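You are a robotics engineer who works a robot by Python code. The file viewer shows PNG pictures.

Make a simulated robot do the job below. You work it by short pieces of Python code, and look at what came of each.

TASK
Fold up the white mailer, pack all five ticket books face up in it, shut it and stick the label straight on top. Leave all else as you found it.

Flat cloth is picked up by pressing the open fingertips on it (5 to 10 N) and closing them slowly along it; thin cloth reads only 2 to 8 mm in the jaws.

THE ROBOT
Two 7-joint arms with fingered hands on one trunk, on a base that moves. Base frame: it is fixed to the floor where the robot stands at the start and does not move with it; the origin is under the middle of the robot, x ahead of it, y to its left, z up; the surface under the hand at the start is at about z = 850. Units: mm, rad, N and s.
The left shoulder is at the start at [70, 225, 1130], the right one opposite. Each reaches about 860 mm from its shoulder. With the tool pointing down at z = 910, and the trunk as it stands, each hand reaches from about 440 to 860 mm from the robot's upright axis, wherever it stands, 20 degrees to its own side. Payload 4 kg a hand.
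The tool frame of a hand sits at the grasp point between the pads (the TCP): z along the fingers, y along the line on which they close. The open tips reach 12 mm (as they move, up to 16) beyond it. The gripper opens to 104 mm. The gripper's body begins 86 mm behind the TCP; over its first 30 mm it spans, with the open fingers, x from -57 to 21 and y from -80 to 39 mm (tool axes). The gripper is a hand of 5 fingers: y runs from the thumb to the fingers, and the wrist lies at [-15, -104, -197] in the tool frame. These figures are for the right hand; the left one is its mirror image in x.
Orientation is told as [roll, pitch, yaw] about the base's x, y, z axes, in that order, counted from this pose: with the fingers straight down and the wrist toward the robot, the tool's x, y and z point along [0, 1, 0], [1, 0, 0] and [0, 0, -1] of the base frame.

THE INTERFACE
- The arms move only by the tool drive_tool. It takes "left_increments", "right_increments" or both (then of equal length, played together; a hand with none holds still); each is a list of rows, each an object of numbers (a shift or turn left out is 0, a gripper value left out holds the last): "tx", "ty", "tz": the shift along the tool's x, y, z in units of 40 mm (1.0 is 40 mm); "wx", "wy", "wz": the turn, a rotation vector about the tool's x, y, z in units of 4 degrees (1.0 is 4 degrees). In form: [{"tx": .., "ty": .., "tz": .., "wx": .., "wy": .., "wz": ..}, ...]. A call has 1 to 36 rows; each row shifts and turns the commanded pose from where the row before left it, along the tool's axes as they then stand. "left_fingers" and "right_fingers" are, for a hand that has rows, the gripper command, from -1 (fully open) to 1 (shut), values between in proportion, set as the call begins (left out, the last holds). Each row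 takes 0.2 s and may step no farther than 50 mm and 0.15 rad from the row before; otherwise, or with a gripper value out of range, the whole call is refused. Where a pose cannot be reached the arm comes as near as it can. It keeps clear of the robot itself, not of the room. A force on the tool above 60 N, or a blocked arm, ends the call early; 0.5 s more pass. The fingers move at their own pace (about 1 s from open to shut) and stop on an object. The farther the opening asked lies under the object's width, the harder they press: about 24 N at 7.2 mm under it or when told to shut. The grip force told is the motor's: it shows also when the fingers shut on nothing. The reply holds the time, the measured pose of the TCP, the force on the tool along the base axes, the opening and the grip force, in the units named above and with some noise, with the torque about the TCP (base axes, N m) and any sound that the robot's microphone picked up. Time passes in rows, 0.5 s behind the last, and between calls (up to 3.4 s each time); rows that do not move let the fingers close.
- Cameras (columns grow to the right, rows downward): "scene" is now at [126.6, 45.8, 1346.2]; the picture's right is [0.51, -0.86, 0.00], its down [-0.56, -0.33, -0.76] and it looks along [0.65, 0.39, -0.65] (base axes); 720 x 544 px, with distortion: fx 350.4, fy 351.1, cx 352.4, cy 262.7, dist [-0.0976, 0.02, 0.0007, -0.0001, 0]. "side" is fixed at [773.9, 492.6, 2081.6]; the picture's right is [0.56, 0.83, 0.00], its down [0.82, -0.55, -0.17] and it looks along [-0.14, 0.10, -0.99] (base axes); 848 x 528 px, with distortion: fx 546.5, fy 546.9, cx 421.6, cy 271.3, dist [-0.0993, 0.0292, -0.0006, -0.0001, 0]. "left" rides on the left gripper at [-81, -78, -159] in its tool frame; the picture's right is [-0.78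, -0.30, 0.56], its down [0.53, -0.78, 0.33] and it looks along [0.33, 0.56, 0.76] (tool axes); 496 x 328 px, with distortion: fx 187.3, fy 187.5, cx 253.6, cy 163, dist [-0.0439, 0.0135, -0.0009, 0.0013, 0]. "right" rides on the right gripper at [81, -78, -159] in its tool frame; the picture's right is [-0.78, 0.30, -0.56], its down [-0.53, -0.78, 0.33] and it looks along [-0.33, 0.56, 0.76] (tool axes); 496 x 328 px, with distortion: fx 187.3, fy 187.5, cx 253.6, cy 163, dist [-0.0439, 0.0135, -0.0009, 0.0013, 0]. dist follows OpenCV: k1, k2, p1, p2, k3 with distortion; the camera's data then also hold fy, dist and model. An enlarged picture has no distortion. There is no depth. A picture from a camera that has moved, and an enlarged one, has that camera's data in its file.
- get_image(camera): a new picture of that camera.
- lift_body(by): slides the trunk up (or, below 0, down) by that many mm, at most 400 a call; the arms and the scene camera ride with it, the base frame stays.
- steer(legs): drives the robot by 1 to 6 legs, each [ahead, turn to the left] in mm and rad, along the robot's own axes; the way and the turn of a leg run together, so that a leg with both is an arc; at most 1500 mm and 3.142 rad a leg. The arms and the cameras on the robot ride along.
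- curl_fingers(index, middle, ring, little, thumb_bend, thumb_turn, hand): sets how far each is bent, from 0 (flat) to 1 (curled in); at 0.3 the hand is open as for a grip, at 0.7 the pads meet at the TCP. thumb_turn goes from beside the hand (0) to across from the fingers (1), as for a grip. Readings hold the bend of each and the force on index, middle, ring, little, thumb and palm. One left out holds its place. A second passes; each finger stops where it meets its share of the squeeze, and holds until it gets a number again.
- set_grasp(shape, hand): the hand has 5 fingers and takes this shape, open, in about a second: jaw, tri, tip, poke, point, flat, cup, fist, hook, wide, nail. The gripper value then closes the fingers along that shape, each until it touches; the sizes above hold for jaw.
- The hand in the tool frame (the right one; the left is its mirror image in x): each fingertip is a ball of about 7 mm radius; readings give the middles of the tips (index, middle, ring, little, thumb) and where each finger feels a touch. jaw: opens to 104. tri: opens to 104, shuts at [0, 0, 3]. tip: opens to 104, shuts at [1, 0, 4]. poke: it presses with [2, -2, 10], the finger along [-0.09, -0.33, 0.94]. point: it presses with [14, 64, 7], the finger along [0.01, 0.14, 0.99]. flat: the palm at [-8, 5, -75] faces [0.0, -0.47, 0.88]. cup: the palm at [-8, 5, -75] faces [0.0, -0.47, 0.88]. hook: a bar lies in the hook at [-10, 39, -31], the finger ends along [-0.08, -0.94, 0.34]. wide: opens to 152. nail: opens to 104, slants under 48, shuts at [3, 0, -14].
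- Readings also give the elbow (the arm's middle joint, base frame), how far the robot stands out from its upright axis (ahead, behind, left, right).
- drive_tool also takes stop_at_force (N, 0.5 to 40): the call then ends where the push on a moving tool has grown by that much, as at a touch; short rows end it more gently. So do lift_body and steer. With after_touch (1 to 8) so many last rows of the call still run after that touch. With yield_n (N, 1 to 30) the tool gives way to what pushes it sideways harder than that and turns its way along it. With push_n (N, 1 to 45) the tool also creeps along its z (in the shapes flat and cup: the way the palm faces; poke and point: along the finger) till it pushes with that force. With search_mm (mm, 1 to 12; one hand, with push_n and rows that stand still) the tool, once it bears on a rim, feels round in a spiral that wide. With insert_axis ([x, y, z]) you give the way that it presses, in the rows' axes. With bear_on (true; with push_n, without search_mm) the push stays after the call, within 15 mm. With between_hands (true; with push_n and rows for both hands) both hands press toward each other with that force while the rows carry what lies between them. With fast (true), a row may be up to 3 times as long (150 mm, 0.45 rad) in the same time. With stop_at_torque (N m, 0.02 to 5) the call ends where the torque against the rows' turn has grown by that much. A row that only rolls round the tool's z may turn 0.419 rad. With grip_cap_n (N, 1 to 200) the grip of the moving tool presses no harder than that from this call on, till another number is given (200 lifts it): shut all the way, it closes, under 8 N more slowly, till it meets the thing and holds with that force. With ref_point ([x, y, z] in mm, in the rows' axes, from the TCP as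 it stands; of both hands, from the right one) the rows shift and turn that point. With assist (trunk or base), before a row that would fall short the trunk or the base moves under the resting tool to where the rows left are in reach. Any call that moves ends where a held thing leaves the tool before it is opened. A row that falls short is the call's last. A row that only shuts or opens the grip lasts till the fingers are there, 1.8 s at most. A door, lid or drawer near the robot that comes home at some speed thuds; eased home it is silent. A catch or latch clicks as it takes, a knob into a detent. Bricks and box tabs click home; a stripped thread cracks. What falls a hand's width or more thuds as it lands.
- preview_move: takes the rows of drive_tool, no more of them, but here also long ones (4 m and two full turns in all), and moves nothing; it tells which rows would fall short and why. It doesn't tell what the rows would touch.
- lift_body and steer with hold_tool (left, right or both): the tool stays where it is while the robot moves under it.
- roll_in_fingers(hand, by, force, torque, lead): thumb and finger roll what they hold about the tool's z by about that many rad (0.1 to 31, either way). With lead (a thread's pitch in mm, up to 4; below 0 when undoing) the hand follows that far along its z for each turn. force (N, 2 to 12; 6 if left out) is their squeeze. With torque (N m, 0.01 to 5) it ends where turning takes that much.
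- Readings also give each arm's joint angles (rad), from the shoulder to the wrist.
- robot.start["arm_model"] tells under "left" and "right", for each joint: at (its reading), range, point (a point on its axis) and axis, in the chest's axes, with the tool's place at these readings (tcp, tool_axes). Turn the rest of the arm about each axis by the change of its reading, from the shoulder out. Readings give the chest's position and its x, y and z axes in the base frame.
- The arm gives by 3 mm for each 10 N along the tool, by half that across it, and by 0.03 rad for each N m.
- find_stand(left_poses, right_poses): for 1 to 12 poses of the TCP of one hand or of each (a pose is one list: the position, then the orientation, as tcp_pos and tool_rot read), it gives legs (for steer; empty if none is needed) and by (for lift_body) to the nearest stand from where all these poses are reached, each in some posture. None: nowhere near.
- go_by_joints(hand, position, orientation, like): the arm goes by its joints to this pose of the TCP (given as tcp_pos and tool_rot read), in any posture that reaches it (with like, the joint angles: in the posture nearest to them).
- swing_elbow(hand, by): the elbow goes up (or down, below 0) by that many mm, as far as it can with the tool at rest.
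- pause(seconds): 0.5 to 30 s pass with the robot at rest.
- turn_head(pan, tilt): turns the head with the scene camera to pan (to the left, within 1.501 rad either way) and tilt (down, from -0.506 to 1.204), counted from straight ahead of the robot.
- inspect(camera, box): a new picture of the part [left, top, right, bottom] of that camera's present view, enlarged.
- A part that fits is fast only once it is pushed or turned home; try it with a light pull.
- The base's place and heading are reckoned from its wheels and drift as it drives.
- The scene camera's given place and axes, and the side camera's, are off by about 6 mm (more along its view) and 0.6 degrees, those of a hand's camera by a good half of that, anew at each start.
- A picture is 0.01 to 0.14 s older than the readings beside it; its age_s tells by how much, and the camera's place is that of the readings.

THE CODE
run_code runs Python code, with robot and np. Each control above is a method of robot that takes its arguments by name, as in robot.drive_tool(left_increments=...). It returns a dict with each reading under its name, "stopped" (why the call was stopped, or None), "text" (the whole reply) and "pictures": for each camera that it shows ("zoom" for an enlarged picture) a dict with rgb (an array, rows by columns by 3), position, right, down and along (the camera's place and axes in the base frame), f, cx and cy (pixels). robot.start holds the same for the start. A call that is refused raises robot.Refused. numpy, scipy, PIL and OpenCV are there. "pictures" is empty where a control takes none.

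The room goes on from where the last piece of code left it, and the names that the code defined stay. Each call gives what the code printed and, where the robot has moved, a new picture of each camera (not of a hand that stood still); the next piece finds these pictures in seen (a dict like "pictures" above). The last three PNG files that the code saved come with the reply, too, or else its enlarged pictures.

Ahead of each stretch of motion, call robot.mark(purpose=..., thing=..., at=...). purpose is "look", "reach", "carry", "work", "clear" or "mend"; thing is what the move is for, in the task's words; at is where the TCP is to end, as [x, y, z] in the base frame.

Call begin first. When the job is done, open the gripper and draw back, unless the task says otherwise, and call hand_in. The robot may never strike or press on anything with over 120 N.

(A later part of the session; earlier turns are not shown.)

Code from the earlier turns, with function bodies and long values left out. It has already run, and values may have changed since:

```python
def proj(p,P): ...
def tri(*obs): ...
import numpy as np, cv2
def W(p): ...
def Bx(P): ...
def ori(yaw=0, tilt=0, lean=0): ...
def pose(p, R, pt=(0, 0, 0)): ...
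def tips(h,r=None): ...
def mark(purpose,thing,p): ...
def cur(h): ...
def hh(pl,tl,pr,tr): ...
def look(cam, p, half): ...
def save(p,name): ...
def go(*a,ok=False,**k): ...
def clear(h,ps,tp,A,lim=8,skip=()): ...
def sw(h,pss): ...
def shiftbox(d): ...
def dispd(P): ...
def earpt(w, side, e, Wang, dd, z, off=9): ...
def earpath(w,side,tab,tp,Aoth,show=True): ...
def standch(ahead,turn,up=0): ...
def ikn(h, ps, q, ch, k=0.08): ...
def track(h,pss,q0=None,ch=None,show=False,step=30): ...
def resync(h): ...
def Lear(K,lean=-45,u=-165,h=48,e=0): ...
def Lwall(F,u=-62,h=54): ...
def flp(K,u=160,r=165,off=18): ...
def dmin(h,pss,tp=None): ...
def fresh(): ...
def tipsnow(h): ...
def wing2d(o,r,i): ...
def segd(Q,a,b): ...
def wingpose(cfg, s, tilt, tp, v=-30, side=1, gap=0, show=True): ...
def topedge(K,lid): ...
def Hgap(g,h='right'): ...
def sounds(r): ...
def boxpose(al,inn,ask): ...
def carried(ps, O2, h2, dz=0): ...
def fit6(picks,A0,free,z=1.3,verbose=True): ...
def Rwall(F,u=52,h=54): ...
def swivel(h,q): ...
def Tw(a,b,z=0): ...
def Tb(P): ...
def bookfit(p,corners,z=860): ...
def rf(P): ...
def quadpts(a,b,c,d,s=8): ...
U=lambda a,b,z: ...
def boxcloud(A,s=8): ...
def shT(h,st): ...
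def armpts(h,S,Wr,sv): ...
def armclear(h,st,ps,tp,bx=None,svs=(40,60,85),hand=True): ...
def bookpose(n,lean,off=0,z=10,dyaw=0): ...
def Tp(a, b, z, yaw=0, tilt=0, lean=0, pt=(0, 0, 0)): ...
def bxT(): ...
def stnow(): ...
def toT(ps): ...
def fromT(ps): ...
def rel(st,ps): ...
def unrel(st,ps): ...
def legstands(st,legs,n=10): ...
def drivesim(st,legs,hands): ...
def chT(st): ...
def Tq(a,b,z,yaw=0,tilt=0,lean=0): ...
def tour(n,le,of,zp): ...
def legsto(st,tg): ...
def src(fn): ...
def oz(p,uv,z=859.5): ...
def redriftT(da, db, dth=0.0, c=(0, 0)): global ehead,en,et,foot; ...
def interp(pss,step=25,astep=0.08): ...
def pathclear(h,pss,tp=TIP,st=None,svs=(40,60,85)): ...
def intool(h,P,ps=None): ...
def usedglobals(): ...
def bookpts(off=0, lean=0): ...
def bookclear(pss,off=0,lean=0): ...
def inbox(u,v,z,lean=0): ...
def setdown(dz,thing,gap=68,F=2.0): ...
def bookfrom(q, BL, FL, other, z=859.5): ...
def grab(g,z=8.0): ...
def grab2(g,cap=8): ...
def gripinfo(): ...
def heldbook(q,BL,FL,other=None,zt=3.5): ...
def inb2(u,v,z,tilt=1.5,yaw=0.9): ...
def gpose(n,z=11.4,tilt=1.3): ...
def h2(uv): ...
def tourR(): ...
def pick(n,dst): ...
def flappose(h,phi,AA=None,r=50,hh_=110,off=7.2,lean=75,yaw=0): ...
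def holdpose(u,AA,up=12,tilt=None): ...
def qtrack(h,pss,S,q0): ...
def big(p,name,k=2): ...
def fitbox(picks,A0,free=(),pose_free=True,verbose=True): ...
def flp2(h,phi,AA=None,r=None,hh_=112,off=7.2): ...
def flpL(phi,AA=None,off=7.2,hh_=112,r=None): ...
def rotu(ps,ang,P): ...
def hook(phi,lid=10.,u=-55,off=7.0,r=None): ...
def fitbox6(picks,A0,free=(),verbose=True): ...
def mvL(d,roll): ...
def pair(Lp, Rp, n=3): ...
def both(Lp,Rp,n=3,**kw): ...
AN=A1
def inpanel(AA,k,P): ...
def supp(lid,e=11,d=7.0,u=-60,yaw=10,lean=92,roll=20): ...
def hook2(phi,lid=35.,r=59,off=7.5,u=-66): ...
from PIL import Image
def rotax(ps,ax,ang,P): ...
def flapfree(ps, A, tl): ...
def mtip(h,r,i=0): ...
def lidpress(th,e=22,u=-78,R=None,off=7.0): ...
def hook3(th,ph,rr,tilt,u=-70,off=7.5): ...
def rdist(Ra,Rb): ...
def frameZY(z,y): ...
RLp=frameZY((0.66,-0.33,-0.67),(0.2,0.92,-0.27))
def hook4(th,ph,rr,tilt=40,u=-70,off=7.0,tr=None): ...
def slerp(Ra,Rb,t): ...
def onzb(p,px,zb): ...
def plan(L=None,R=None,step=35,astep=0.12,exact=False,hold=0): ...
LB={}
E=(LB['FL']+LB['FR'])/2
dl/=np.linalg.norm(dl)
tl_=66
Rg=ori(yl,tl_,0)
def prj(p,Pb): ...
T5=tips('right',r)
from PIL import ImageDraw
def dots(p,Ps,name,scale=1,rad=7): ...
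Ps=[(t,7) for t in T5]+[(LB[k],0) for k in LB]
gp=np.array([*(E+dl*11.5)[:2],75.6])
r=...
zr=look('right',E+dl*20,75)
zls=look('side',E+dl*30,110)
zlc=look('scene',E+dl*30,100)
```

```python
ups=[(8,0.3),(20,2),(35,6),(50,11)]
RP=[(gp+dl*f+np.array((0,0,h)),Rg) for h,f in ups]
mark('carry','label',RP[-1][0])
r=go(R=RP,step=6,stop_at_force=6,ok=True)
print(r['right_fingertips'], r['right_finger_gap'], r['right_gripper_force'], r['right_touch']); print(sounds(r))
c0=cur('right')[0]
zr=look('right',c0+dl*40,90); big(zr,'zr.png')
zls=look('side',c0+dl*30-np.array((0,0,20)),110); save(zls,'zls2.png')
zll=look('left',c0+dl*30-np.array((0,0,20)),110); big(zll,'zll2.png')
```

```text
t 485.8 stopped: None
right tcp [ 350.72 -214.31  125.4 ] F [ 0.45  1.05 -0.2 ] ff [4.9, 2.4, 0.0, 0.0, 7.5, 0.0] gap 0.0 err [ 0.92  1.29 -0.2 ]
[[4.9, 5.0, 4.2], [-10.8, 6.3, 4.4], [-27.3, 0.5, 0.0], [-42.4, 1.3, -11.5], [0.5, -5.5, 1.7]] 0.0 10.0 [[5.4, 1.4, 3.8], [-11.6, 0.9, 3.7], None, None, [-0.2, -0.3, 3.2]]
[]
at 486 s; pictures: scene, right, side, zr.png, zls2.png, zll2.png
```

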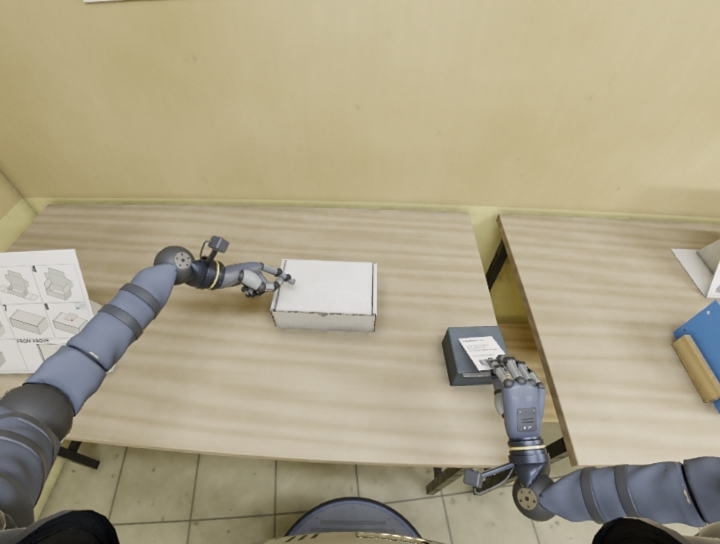

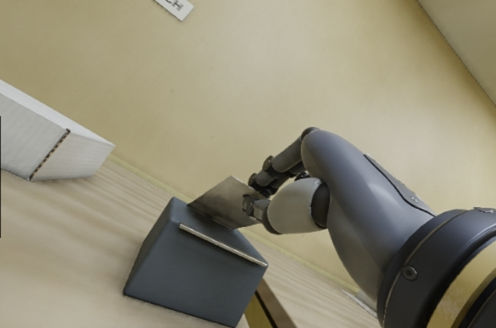

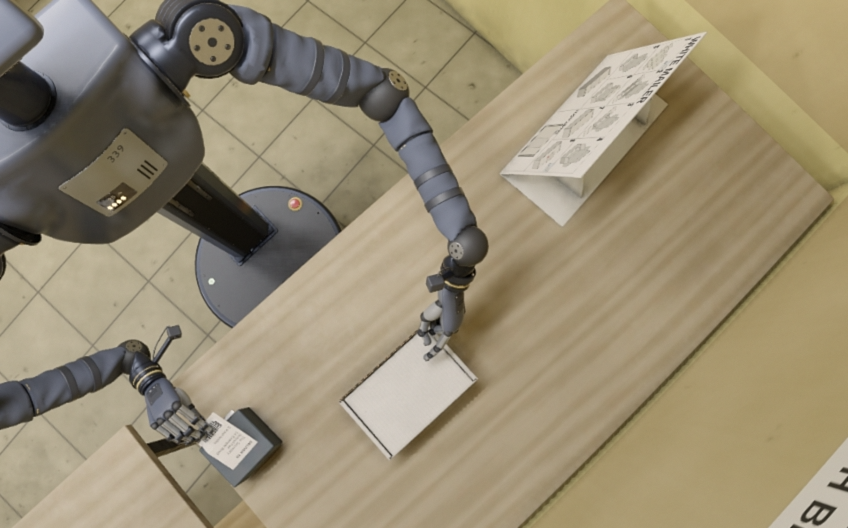

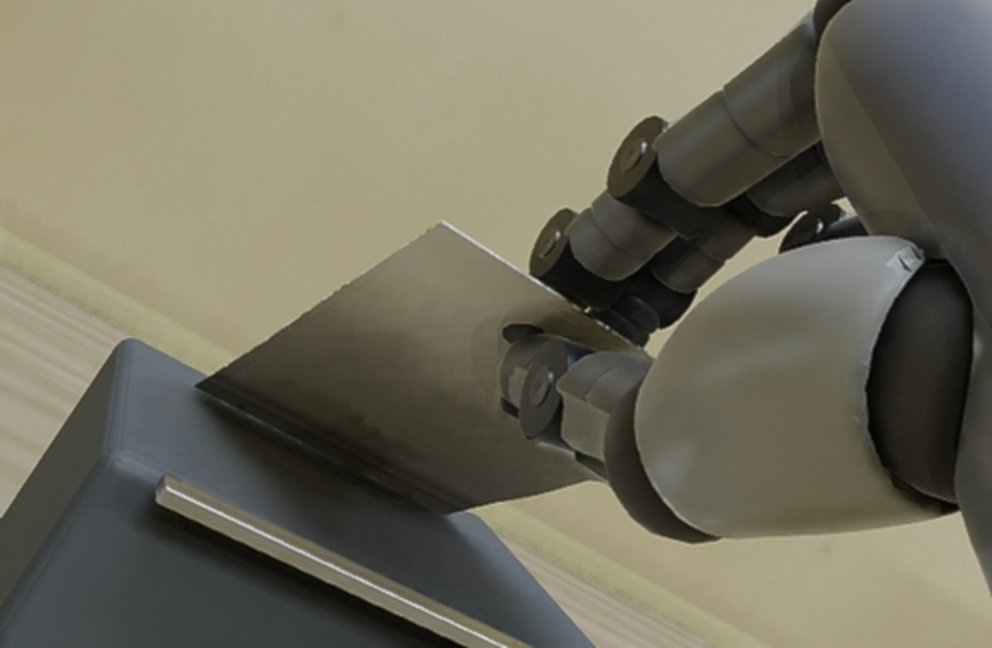

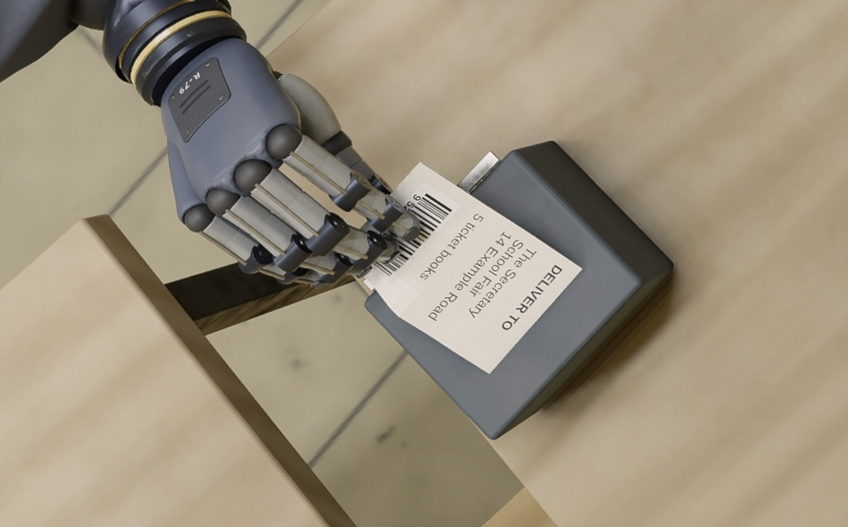

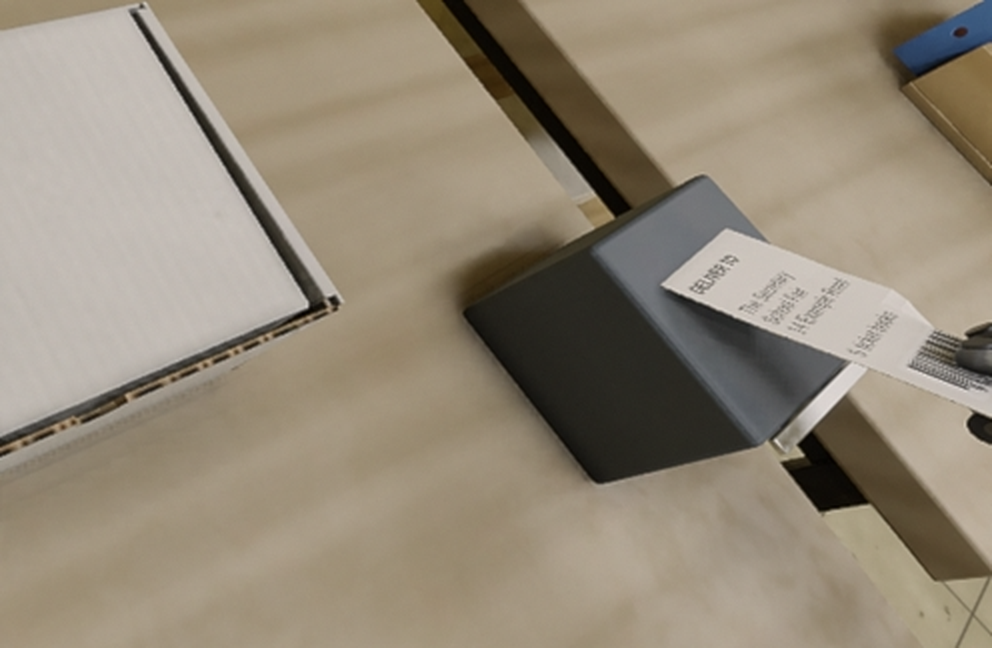

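```python
RP=[(gp+dl*15+np.array((0,0,60)),Rg),(gp+dl*19+np.array((0,0,74)),Rg)]
over=(np.array((19.5,-50,158.)),ori(0,tl_,0))
mark('carry','label',over[0])
r=go(R=RP,step=7,stop_at_force=4,ok=True)
print(r['right_gripper_force'],r['right_finger forces'],sounds(r))
if r['stopped'] is None and np.linalg.norm(r['right_ft_force'])<2.2:
    RP=[(np.array((315,-190,165.)),Rg),(np.array((170,-110,172.)),ori(2,tl_,0)),(np.array((50,-58,164.)),ori(0.3,tl_,0)),over]
    r=go(R=RP,step=32,hold=1)
    print(r['right_gripper_force'],r['right_finger forces'],sounds(r))
c0=np.array((19,0,110.))
zr=look('right',c0,90); big(zr,'zr.png')
zls=look('side',c0,125); save(zls,'zls2.png')
zlc=look('scene',c0,125); save(zlc,'zlc2.png')
```

```text
t 487.2 stopped: None
right tcp [ 350.09 -206.55  150.  ] F [-0.88 -0.48 -0.4 ] ff [5.2, 2.6, 0.1, 0.0, 8.0, 0.0] gap 0.0 err [0.91 1.07 0.4 ]
9.4 [5.2, 2.6, 0.1, 0.0, 8.0, 0.0] []
t 490.8 stopped: None
right tcp [ 20.37 -49.81 157.9 ] F [-0.51  0.68 -0.9 ] ff [5.0, 2.9, 0.0, 0.0, 7.7, 0.0] gap 0.0 err [ 0.87  0.19 -0.1 ]
10.4 [5.0, 2.9, 0.0, 0.0, 7.7, 0.0] []
at 491 s; pictures: scene, right, side, zr.png, zls2.png, zlc2.png
```

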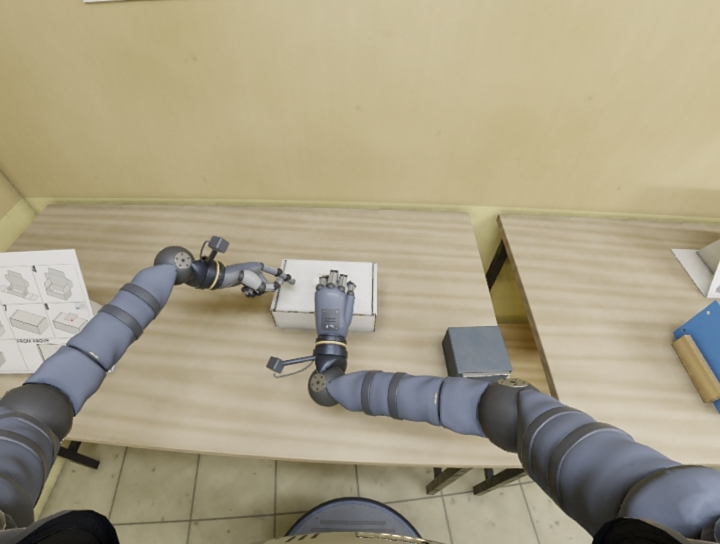

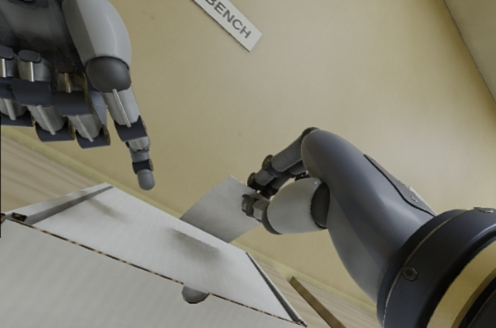

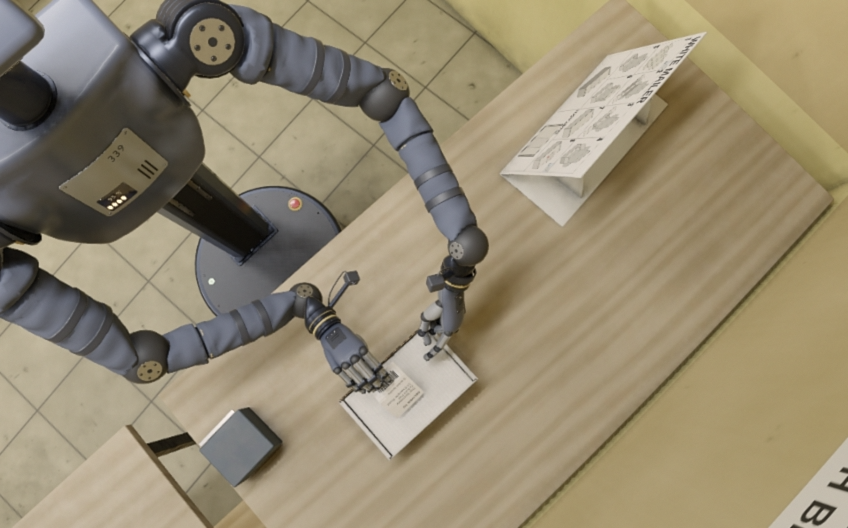

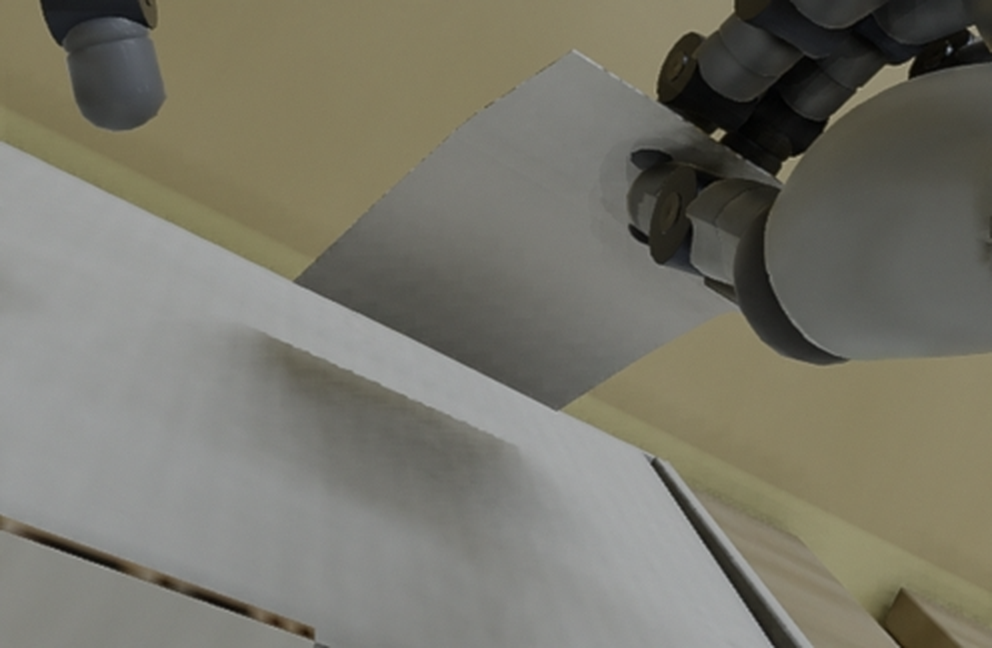

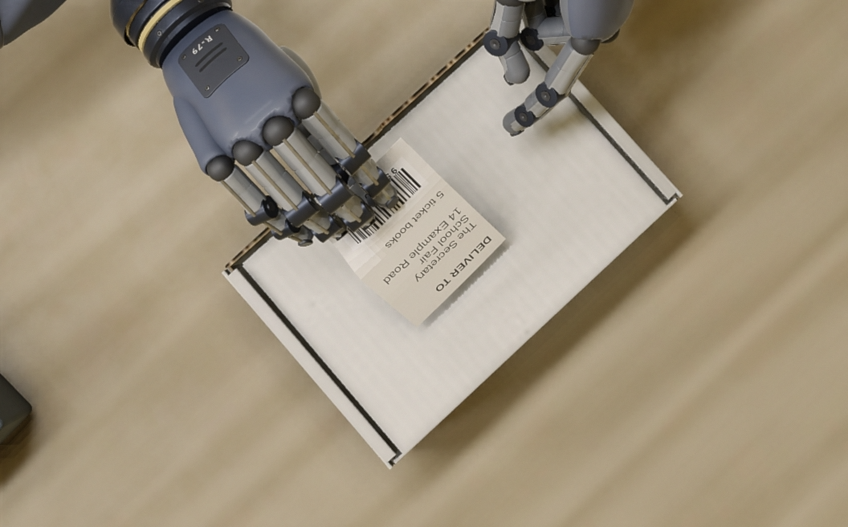

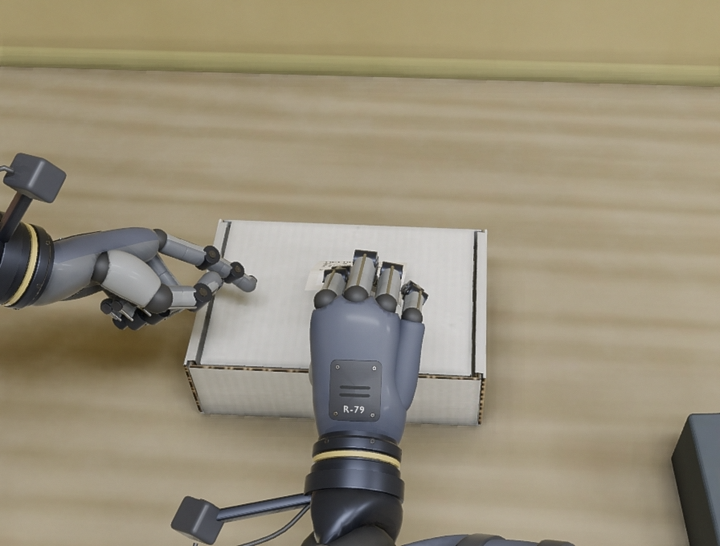

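```python
zll=look('left',np.array((19,-5,115.)),85); big(zll,'zll2.png')
zs2=look('side',np.array((19,0,105.)),70); save(zs2,'zs2.png')
pl=robot.get_image(camera='left')['pictures']['left']; big(pl,'pl.png')
```

```text
at 491 s; pictures: zll2.png, zs2.png, pl.png
```

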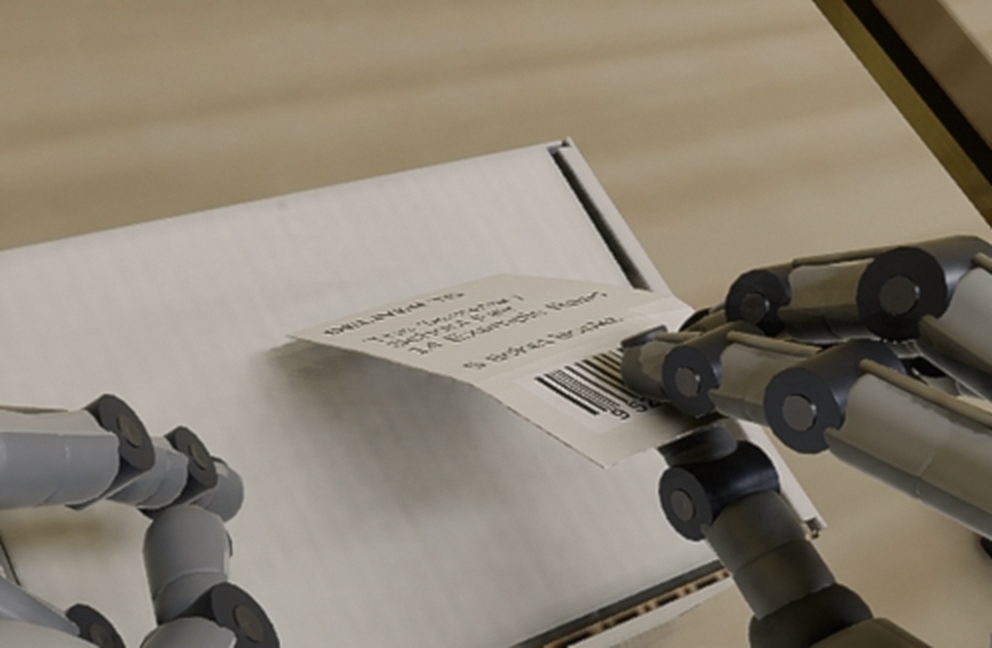

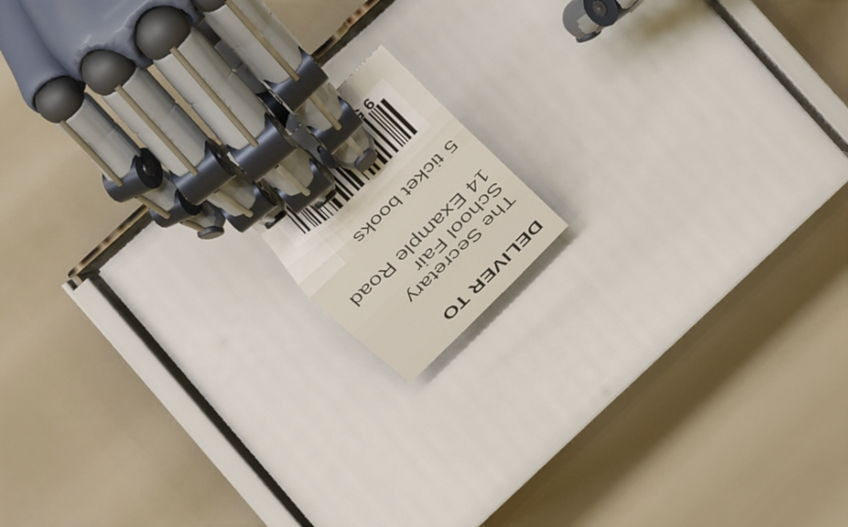

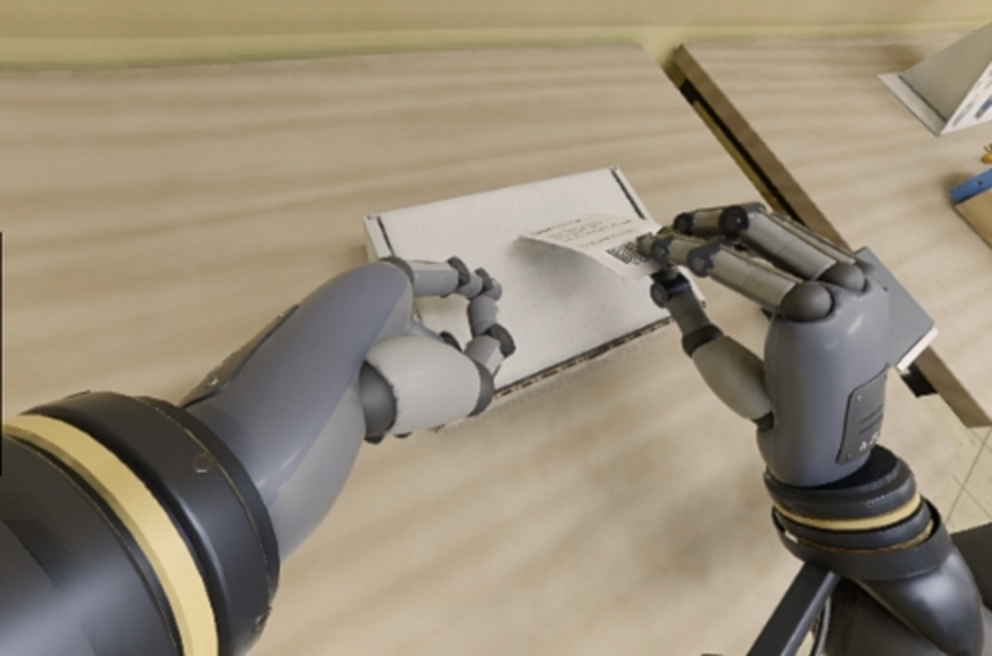

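```python
def T3(*o):
    P,res=tri(*o); return Bx(P),res
lab={'BL':T3((zs2,(568,226)),(zll,h2((286,336))),(zr,h2((295,283)))),
     'BR':T3((zs2,(410,382)),(zll,h2((500,274))),(zr,h2((557,409)))),
     'FL':T3((zs2,(383,45)),(zll,h2((605,467))),(zr,h2((574,51))))}
for k,v in lab.items(): print(k,np.round(v[0],1),v[1])
print('width',np.linalg.norm(lab['BL'][0]-lab['BR'][0]),'chord',np.linalg.norm(lab['BL'][0]-lab['FL'][0]))
bx={'KTL':T3((zls,(682,195)),(zlc,(220,219)),(pl,h2((366,216)))),
    'KTR':T3((zls,(392,468)),(zlc,(486,230)),(zll,h2((569,138)))),
    'FTR':T3((zls,(224,270)),(zlc,(485,376)),(zll,h2((823,528)))),
    'FTL':T3((zls,(491,29)),(zlc,(185,364)))}
for k,v in bx.items(): print(k,np.round(v[0],1),v[1])
# side camera alone, at the lid's height
for k,px in [('KTL',(682,195)),('KTR',(392,468)),('FTR',(224,270)),('lidBL',(666,203)),('lidBR',(401,455)),('lidFR',(243,262))]:
    print(k,np.round(onzb(zls,px,80),1))
for k,px in [('BL',(568,226)),('BR',(410,382)),('FL',(383,45))]: print(k,np.round(onzb(zs2,px,lab[k][0][2]),1))
```

```text
BL [-22.9  22.8  92. ] [1.06 0.29 0.94]
BR [52.1 25.1 91.3] [0.7  0.07 0.65]
FL [-19.1 -63.4 164.6] [1.06 0.49 0.91]
width 75.04689823041659 chord 112.72384405423193
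KTL [-121.6   77.    83.4] [1.8  1.37 1.08]
KTR [121.1  77.6  78.8] [1.44 0.96 1.  ]
FTR [119.9 -79.6  79.6] [0.97 2.18 1.32]
FTL [-111.   -82.2   90.9] [7.89 7.89]
KTL [-123.5   77.1   80. ]
KTR [119.6  78.1  80. ]
FTR [119.1 -80.2  80. ]
lidBL [-112.8   74.    80. ]
lidBR [110.5  76.   80. ]
lidFR [107.1 -75.9  80. ]
BL [-23.9  22.8  92. ]
BR [51.5 25.3 91.3]
FL [-20.1 -63.5 164.6]
at 491 s; pictures: none, as the robot has not moved
```

```python
yawc=-1.8
p1=(np.array((20.8,-18.5,150.5)),ori(yawc,tl_,0))
mark('carry','label',p1[0])
r=go(R=[(np.array((20.5,-26,155.5)),ori(yawc*0.8,tl_,0)),p1],step=10,hold=2)
zs2=look('side',np.array((19,15,95.)),75); save(zs2,'zs2.png')
zll=look('left',np.array((19,20,100.)),85); big(zll,'zll2.png')
zr=look('right',np.array((19,25,105.)),90); big(zr,'zr.png')
```

```text
t 492.2 stopped: None
right tcp [ 19.88 -18.03 150.7 ] F [-0.23 -0.17 -0.5 ] ff [5.0, 3.0, 0.1, 0.1, 7.7, 0.1] gap 0.0 err [-0.92  0.47  0.2 ]
at 492 s; pictures: scene, right, side, zs2.png, zll2.png, zr.png
```

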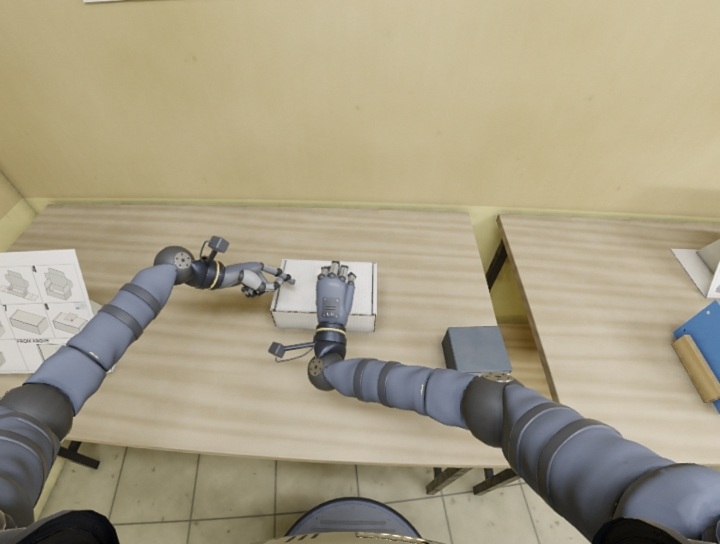

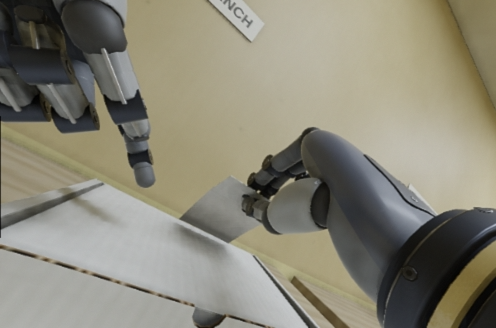

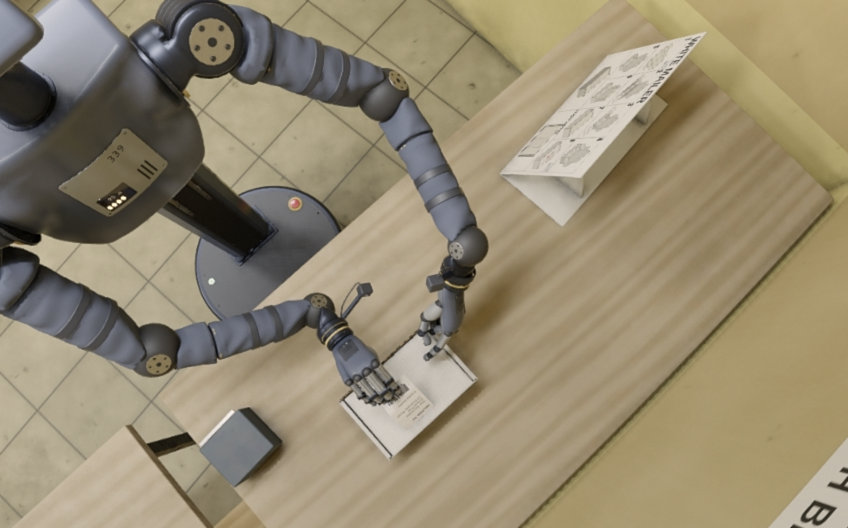

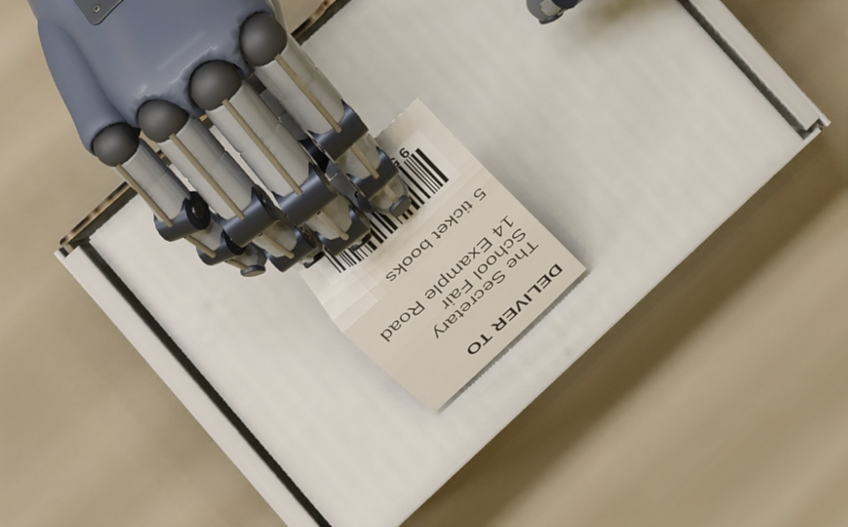

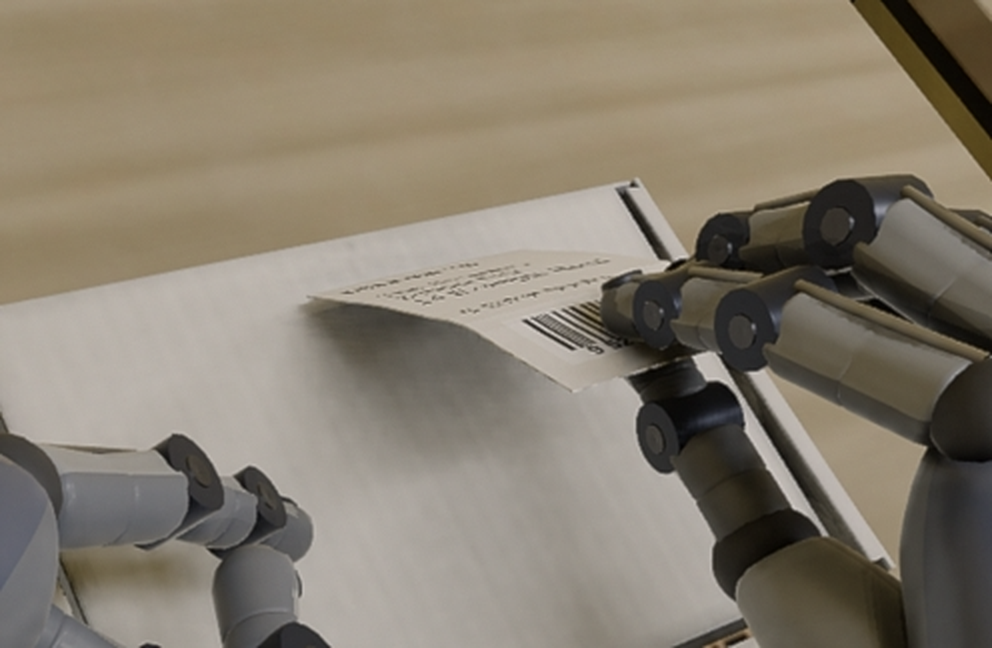

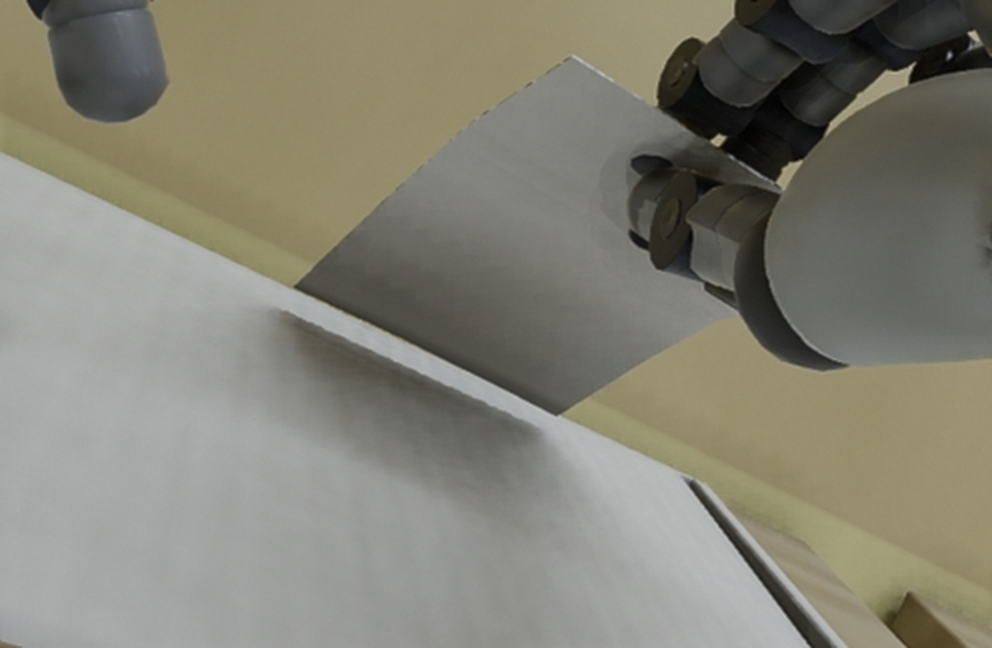

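```python
lab={'BL':T3((zs2,(585,268)),(zll,h2((306,297))),(zr,h2((295,287)))),
     'BR':T3((zs2,(436,413)),(zll,h2((520,251))),(zr,h2((556,415)))),
     'FL':T3((zs2,(419,97)),(zll,h2((573,391))),(zr,h2((573,57))))}
for k,v in lab.items(): print(k,np.round(v[0],1),v[1])
for k,px in [('BL',(585,268)),('BR',(436,413)),('FL',(419,97))]: print(k,np.round(onzb(zs2,px,lab[k][0][2]),1))
for k,px in [('KTL',(830,122)),('lidBL',(803,137)),('FTR',(55,252)),('lidFR',(89,240)),('backedge',(399,526))]: print(k,np.round(onzb(zs2,px,80),1))
TRs=np.array(r['right_fingertips'])
TL0=np.array(r['left_fingertips'])
A=dict(AN,lid=91)
for tilt in (66,58,52):
  for z in (104,108,112,118):
    ps=(np.array((20,-39,z*1.0)),ori(yawc,tilt,0))
    print(tilt,z,{k:v for k,v in clear('right',ps,TRs,A,lim=9).items() if k[1] in('lid','F')},sw('right',[ps]))
pin=pose(np.array((17.5,40,88.)),RLp,TL0[0])
print(sw('left',[pin]),clear('left',pin,TL0,A,lim=9),hh(pin,TL0,(np.array((20,-39,110.)),ori(yawc,58,0)),TRs))
```

```text
BL [-19.9  55.1  85.2] [1.04 0.51 1.38]
BR [55.2 55.8 84. ] [1.49 0.8  0.72]
FL [-18.4 -31.1 156.8] [1.19 0.63 1.12]
BL [-21.   54.9  85.2]
BR [54.  56.7 84. ]
FL [-19.5 -31.3 156.8]
KTL [-123.9   77.2   80. ]
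lidBL [-112.7   74.5   80. ]
FTR [120.6 -80.   80. ]
lidFR [108.4 -74.8  80. ]
backedge [90.9 77.6 80. ]
66 104 {('th1', 'F'): 1.6, ('th1', 'lid'): 2.0, ('th2', 'lid'): 5.4} [614]
66 108 {('th1', 'F'): 5.6, ('th1', 'lid'): 6.0} [611]
66 112 {} [608]
66 118 {} [604]
58 104 {('th1', 'lid'): 7.2, ('th1', 'F'): 7.7} [591]
58 108 {} [588]
58 112 {} [586]
58 118 {} [581]
52 104 {} [576]
52 108 {} [574]
52 112 {} [571]
52 118 {} [567]
[598] {('indexT', 'lid'): 1.5, ('index3', 'lid'): 3.9, ('little1', 'lid'): 4.9, ('little2', 'lid'): 5.9, ('ring1', 'lid'): 7.8, ('index2', 'lid'): 8.8, ('ring2', 'lid'): 8.8} (31.4, 'th1', 'index3')
at 492 s; pictures: none, as the robot has not moved
```

```python
RLq=frameZY((0.60,-0.22,-0.77),(0.28,0.95,-0.05))
pin=pose(np.array((17.5,38,88.)),RLq,TL0[0])
print(rdist(RLq,RLp),sw('left',[pin]),clear('left',pin,TL0,A,lim=9))
yawc=-2.5
RP=[(np.array((20.9,-18.6,146.)),ori(yawc,66,0)),(np.array((20.7,-27,134.4)),ori(yawc,64.5,0)),(np.array((20.4,-33.3,122.3)),ori(yawc,62,0)),(np.array((20.1,-38,108.)),ori(yawc,59,0))]
LP=[pose(np.array(p,float),slerp(RLp,RLq,t),TL0[0]) for p,t in [((-66,-8,124),0.25),((-52,16,124),0.55),((-28,34,119),0.85),((4,40,107),1)]]
for l,p in zip(LP,RP): print(hh(l,TL0,p,TRs),sw('left',[l]),sw('right',[p]),np.round(l[0]+l[1]@TL0[4]))
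print(hh(pin,TL0,RP[-1],TRs))
```

```text
15.0866427384999 [590] {('indexT', 'lid'): 1.5, ('ring1', 'lid'): 2.4, ('little1', 'lid'): 2.7, ('ring2', 'lid'): 3.4, ('little2', 'lid'): 3.7, ('index3', 'lid'): 4.1}
(71.4, 'indexT', 'indexT') [548] [595] [-87. -30. 152.]
(63.9, 'indexT', 'indexT') [564] [595] [-73.  -8. 151.]
(61.0, 'indexT', 'indexT') [576] [593] [-49.   9. 145.]
(44.8, 'th2', 'indexT') [583] [593] [-17.  15. 132.]
(28.7, 'th2', 'indexT')
at 492 s; pictures: none, as the robot has not moved
```

```python
for z in [(0.66,-0.33,-0.67),(0.58,-0.33,-0.745),(0.5,-0.3,-0.81),(0.55,-0.25,-0.8)]:
  for y in [(0.2,0.92,-0.27),(0.1,0.92,-0.35)]:
    Rq=frameZY(z,y); pin=pose(np.array((17.5,38,88.)),Rq,TL0[0])
    print(z,y,round(rdist(Rq,RLp)),sw('left',[pin]),{k[0]:v for k,v in clear('left',pin,TL0,A,lim=12).items() if 'index' not in k[0]},hh(pin,TL0,RP[-1],TRs))
```

```text
(0.66, -0.33, -0.67) (0.2, 0.92, -0.27) 0 [597] {'little1': 4.9, 'little2': 5.9, 'ring1': 7.8, 'ring2': 8.8} (30.3, 'th1', 'index2')
(0.66, -0.33, -0.67) (0.1, 0.92, -0.35) 7 [587] {'little1': 10.8, 'little2': 11.8} (27.6, 'th1', 'index2')
(0.58, -0.33, -0.745) (0.2, 0.92, -0.27) 6 [589] {} (28.6, 'th1', 'index2')
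(0.58, -0.33, -0.745) (0.1, 0.92, -0.35) 10 [580] {} (25.7, 'th1', 'index2')
(0.5, -0.3, -0.81) (0.2, 0.92, -0.27) 12 [578] {} (25.2, 'th1', 'index2')
(0.5, -0.3, -0.81) (0.1, 0.92, -0.35) 14 [570] {} (22.0, 'th1', 'index2')
(0.55, -0.25, -0.8) (0.2, 0.92, -0.27) 11 [571] {} (22.2, 'th1', 'index2')
(0.55, -0.25, -0.8) (0.1, 0.92, -0.35) 13 [563] {} (18.6, 'th1', 'index2')
at 492 s; pictures: none, as the robot has not moved
```

```python
RLq=frameZY((0.58,-0.33,-0.745),(0.2,0.92,-0.27))
LP=[pose(np.array(p,float),slerp(RLp,RLq,t),TL0[0]) for p,t in [((-66,-8,124),0.25),((-52,16,124),0.55),((-28,34,119),0.85),((2,40,107),1)]]
mark('carry','label',RP[-1][0])
r=both(LP,RP,n=3)
print(sounds(r))
zs2=look('side',np.array((19,5,85.)),80); save(zs2,'zs2.png')
zll=look('left',np.array((19,10,85.)),85); big(zll,'zll2.png')
zr=look('right',np.array((19,10,90.)),90); big(zr,'zr.png')
```

```text
t 495.5 stopped: None
left tcp [-20.37 -17.74 114.4 ] F [-0.06  0.31 -0.3 ] ff [0.0, 0.1, 0.0, 0.1, 0.1, 0.0] gap 0.2 err [ 0.69  1.69 -0.43]
right tcp [ 20.54 -36.4  107.9 ] F [-0.04  0.41  0.  ] ff [5.6, 2.6, 0.0, 0.0, 7.6, 0.1] gap 0.0 err [ 0.44  1.6  -0.1 ]
[]
at 496 s; pictures: scene, right, left, side, zs2.png, zll2.png, zr.png
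```

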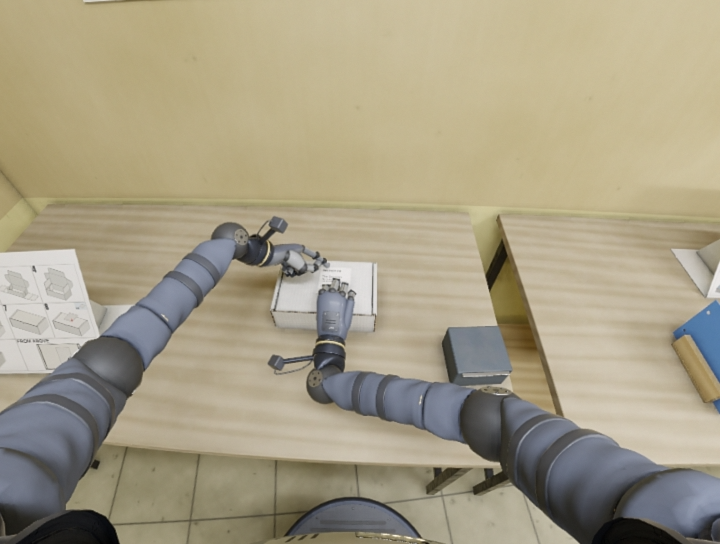

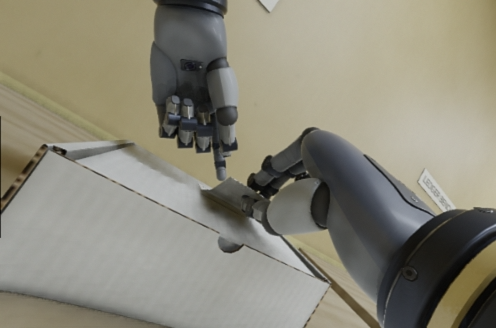

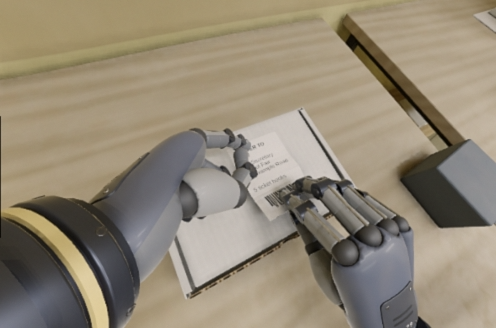

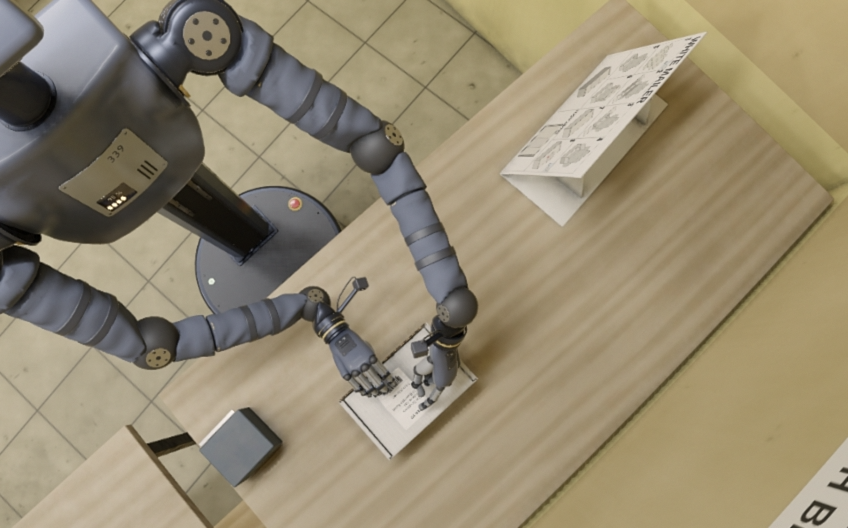

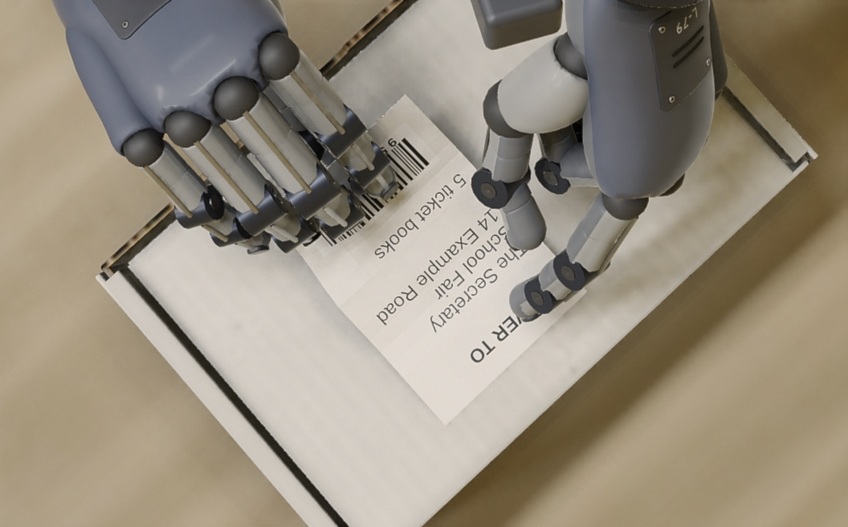

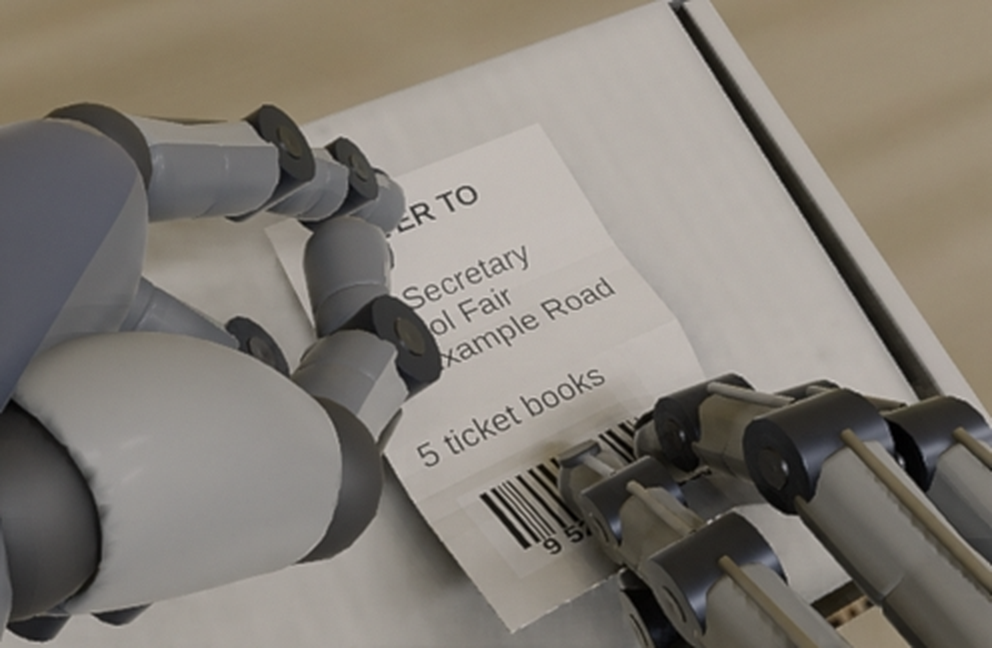

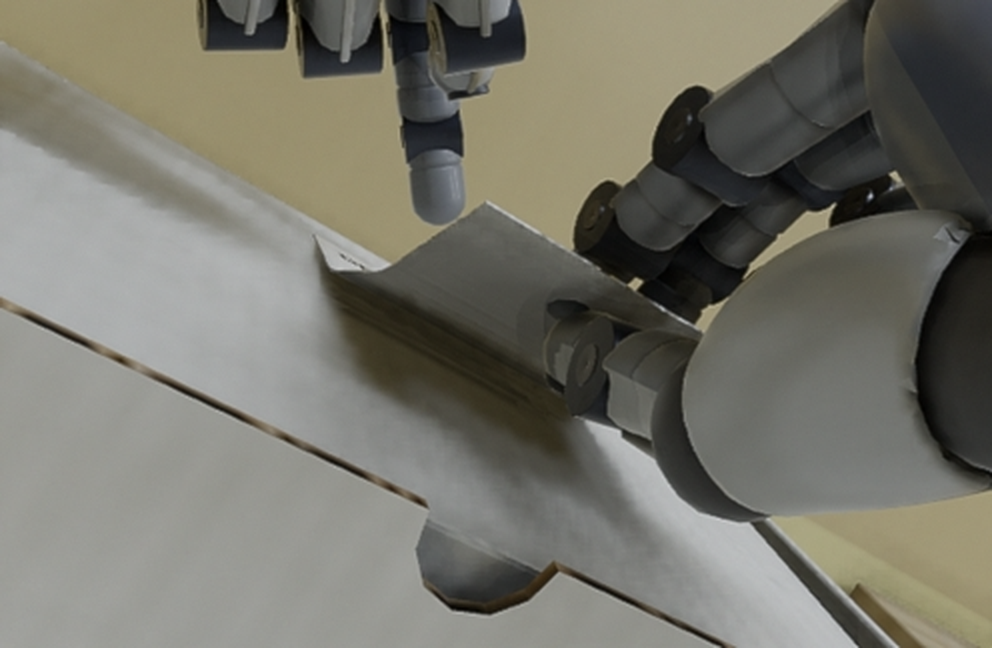

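```python
for k,px,z in [('BL',(587,291),81.5),('BR',(446,425),81.5),('FL',(407,95),115)]: print(k,np.round(onzb(zs2,px,z),1))
print(T3((zs2,(587,291)),(zll,h2((266,228))),(zr,h2((314,234)))), T3((zs2,(446,425)),(zll,h2((540,123)))), T3((zs2,(407,95)),(zll,h2((512,632))),(zr,h2((486,202)))))
for k,px in [('KTL',(817,156)),('lidBL',(792,170)),('FTR',(97,278)),('lidFR',(128,266)),('backedge',(424,526))]: print(k,np.round(onzb(zs2,px,80),1))
```

```text
BL [-20.   54.5  81.5]
BR [55.5 55.4 81.5]
FL [-19.2 -49.4 115. ]
(array([-18.83,  54.93,  78.85]), array([1.14, 1.71, 0.64])) (array([56.12, 54.63, 81.53]), array([0.95, 0.95])) (array([-18.25, -49.15, 114.32]), array([0.93, 1.18, 0.35]))
KTL [-123.4   77.3   80. ]
lidBL [-112.3   74.6   80. ]
FTR [120.9 -79.2  80. ]
lidFR [108.7 -74.5  80. ]
backedge [87.5 78.1 80. ]
at 496 s; pictures: none, as the robot has not moved
```

```python
print(Hgap(14))
RW=[(np.array((20,-48,111.)),ori(yawc,57,0)),(np.array((21,-66,118.)),ori(-2,53,0)),(np.array((22,-84,135.)),ori(-1,45,0))]
for p in [cur('right')]+RW: print({k:v for k,v in clear('right',p,Hgap(14),A,lim=12).items() if k[1] in('lid','F')})
TL0=np.array(r['left_fingertips'])
a=pose(np.array((14,39,95.)),RLq,TL0[0]); b=pose(np.array((17,39,82.)),RLq,TL0[0])
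mark('work','label',b[0])
r=go(L=[a],step=10)
r=go(L=[b],step=3,stop_at_force=2.5,ok=True)
print(tips('left',r)[0], r['left_finger forces'], sounds(r))
```

```text
[[  5.8   13.83   4.1 ]
 [-11.7   13.96   5.4 ]
 [-27.7   14.     1.2 ]
 [-43.    13.78 -17.2 ]
 [ -0.1  -14.07   3.8 ]]
{('th1', 'lid'): 6.5, ('th2', 'lid'): 7.0, ('thumbT', 'lid'): 7.0, ('th1', 'F'): 7.6, ('th2', 'F'): 11.4}
{('th2', 'lid'): 10.1, ('thumbT', 'lid'): 10.1, ('th1', 'F'): 11.2, ('th1', 'lid'): 11.9}
{}
{}
t 496.7 stopped: None
left tcp [ -9.49 -19.36 102.8 ] F [ 0.07  0.5  -0.2 ] ff [0.1, 0.1, 0.1, 0.0, 0.0, 0.1] gap 0.2 err [-0.43  1.06 -0.03]
t 498.2 stopped: stopped in row 5 (left hand): the force on the tool changed by as much as was asked; the commanded pose now lies on the row's line, as far along as the tool got
left tcp [ -7.3  -18.86  94.5 ] F [0.54 0.23 1.2 ] ff [1.5, 0.0, 0.1, 0.1, 0.2, 0.1] gap 95.9 err [-1.24  1.56  4.67]
[15.66 40.61 86.66] [1.5, 0.0, 0.1, 0.1, 0.2, 0.1] []
at 498 s; pictures: scene, left, side
```

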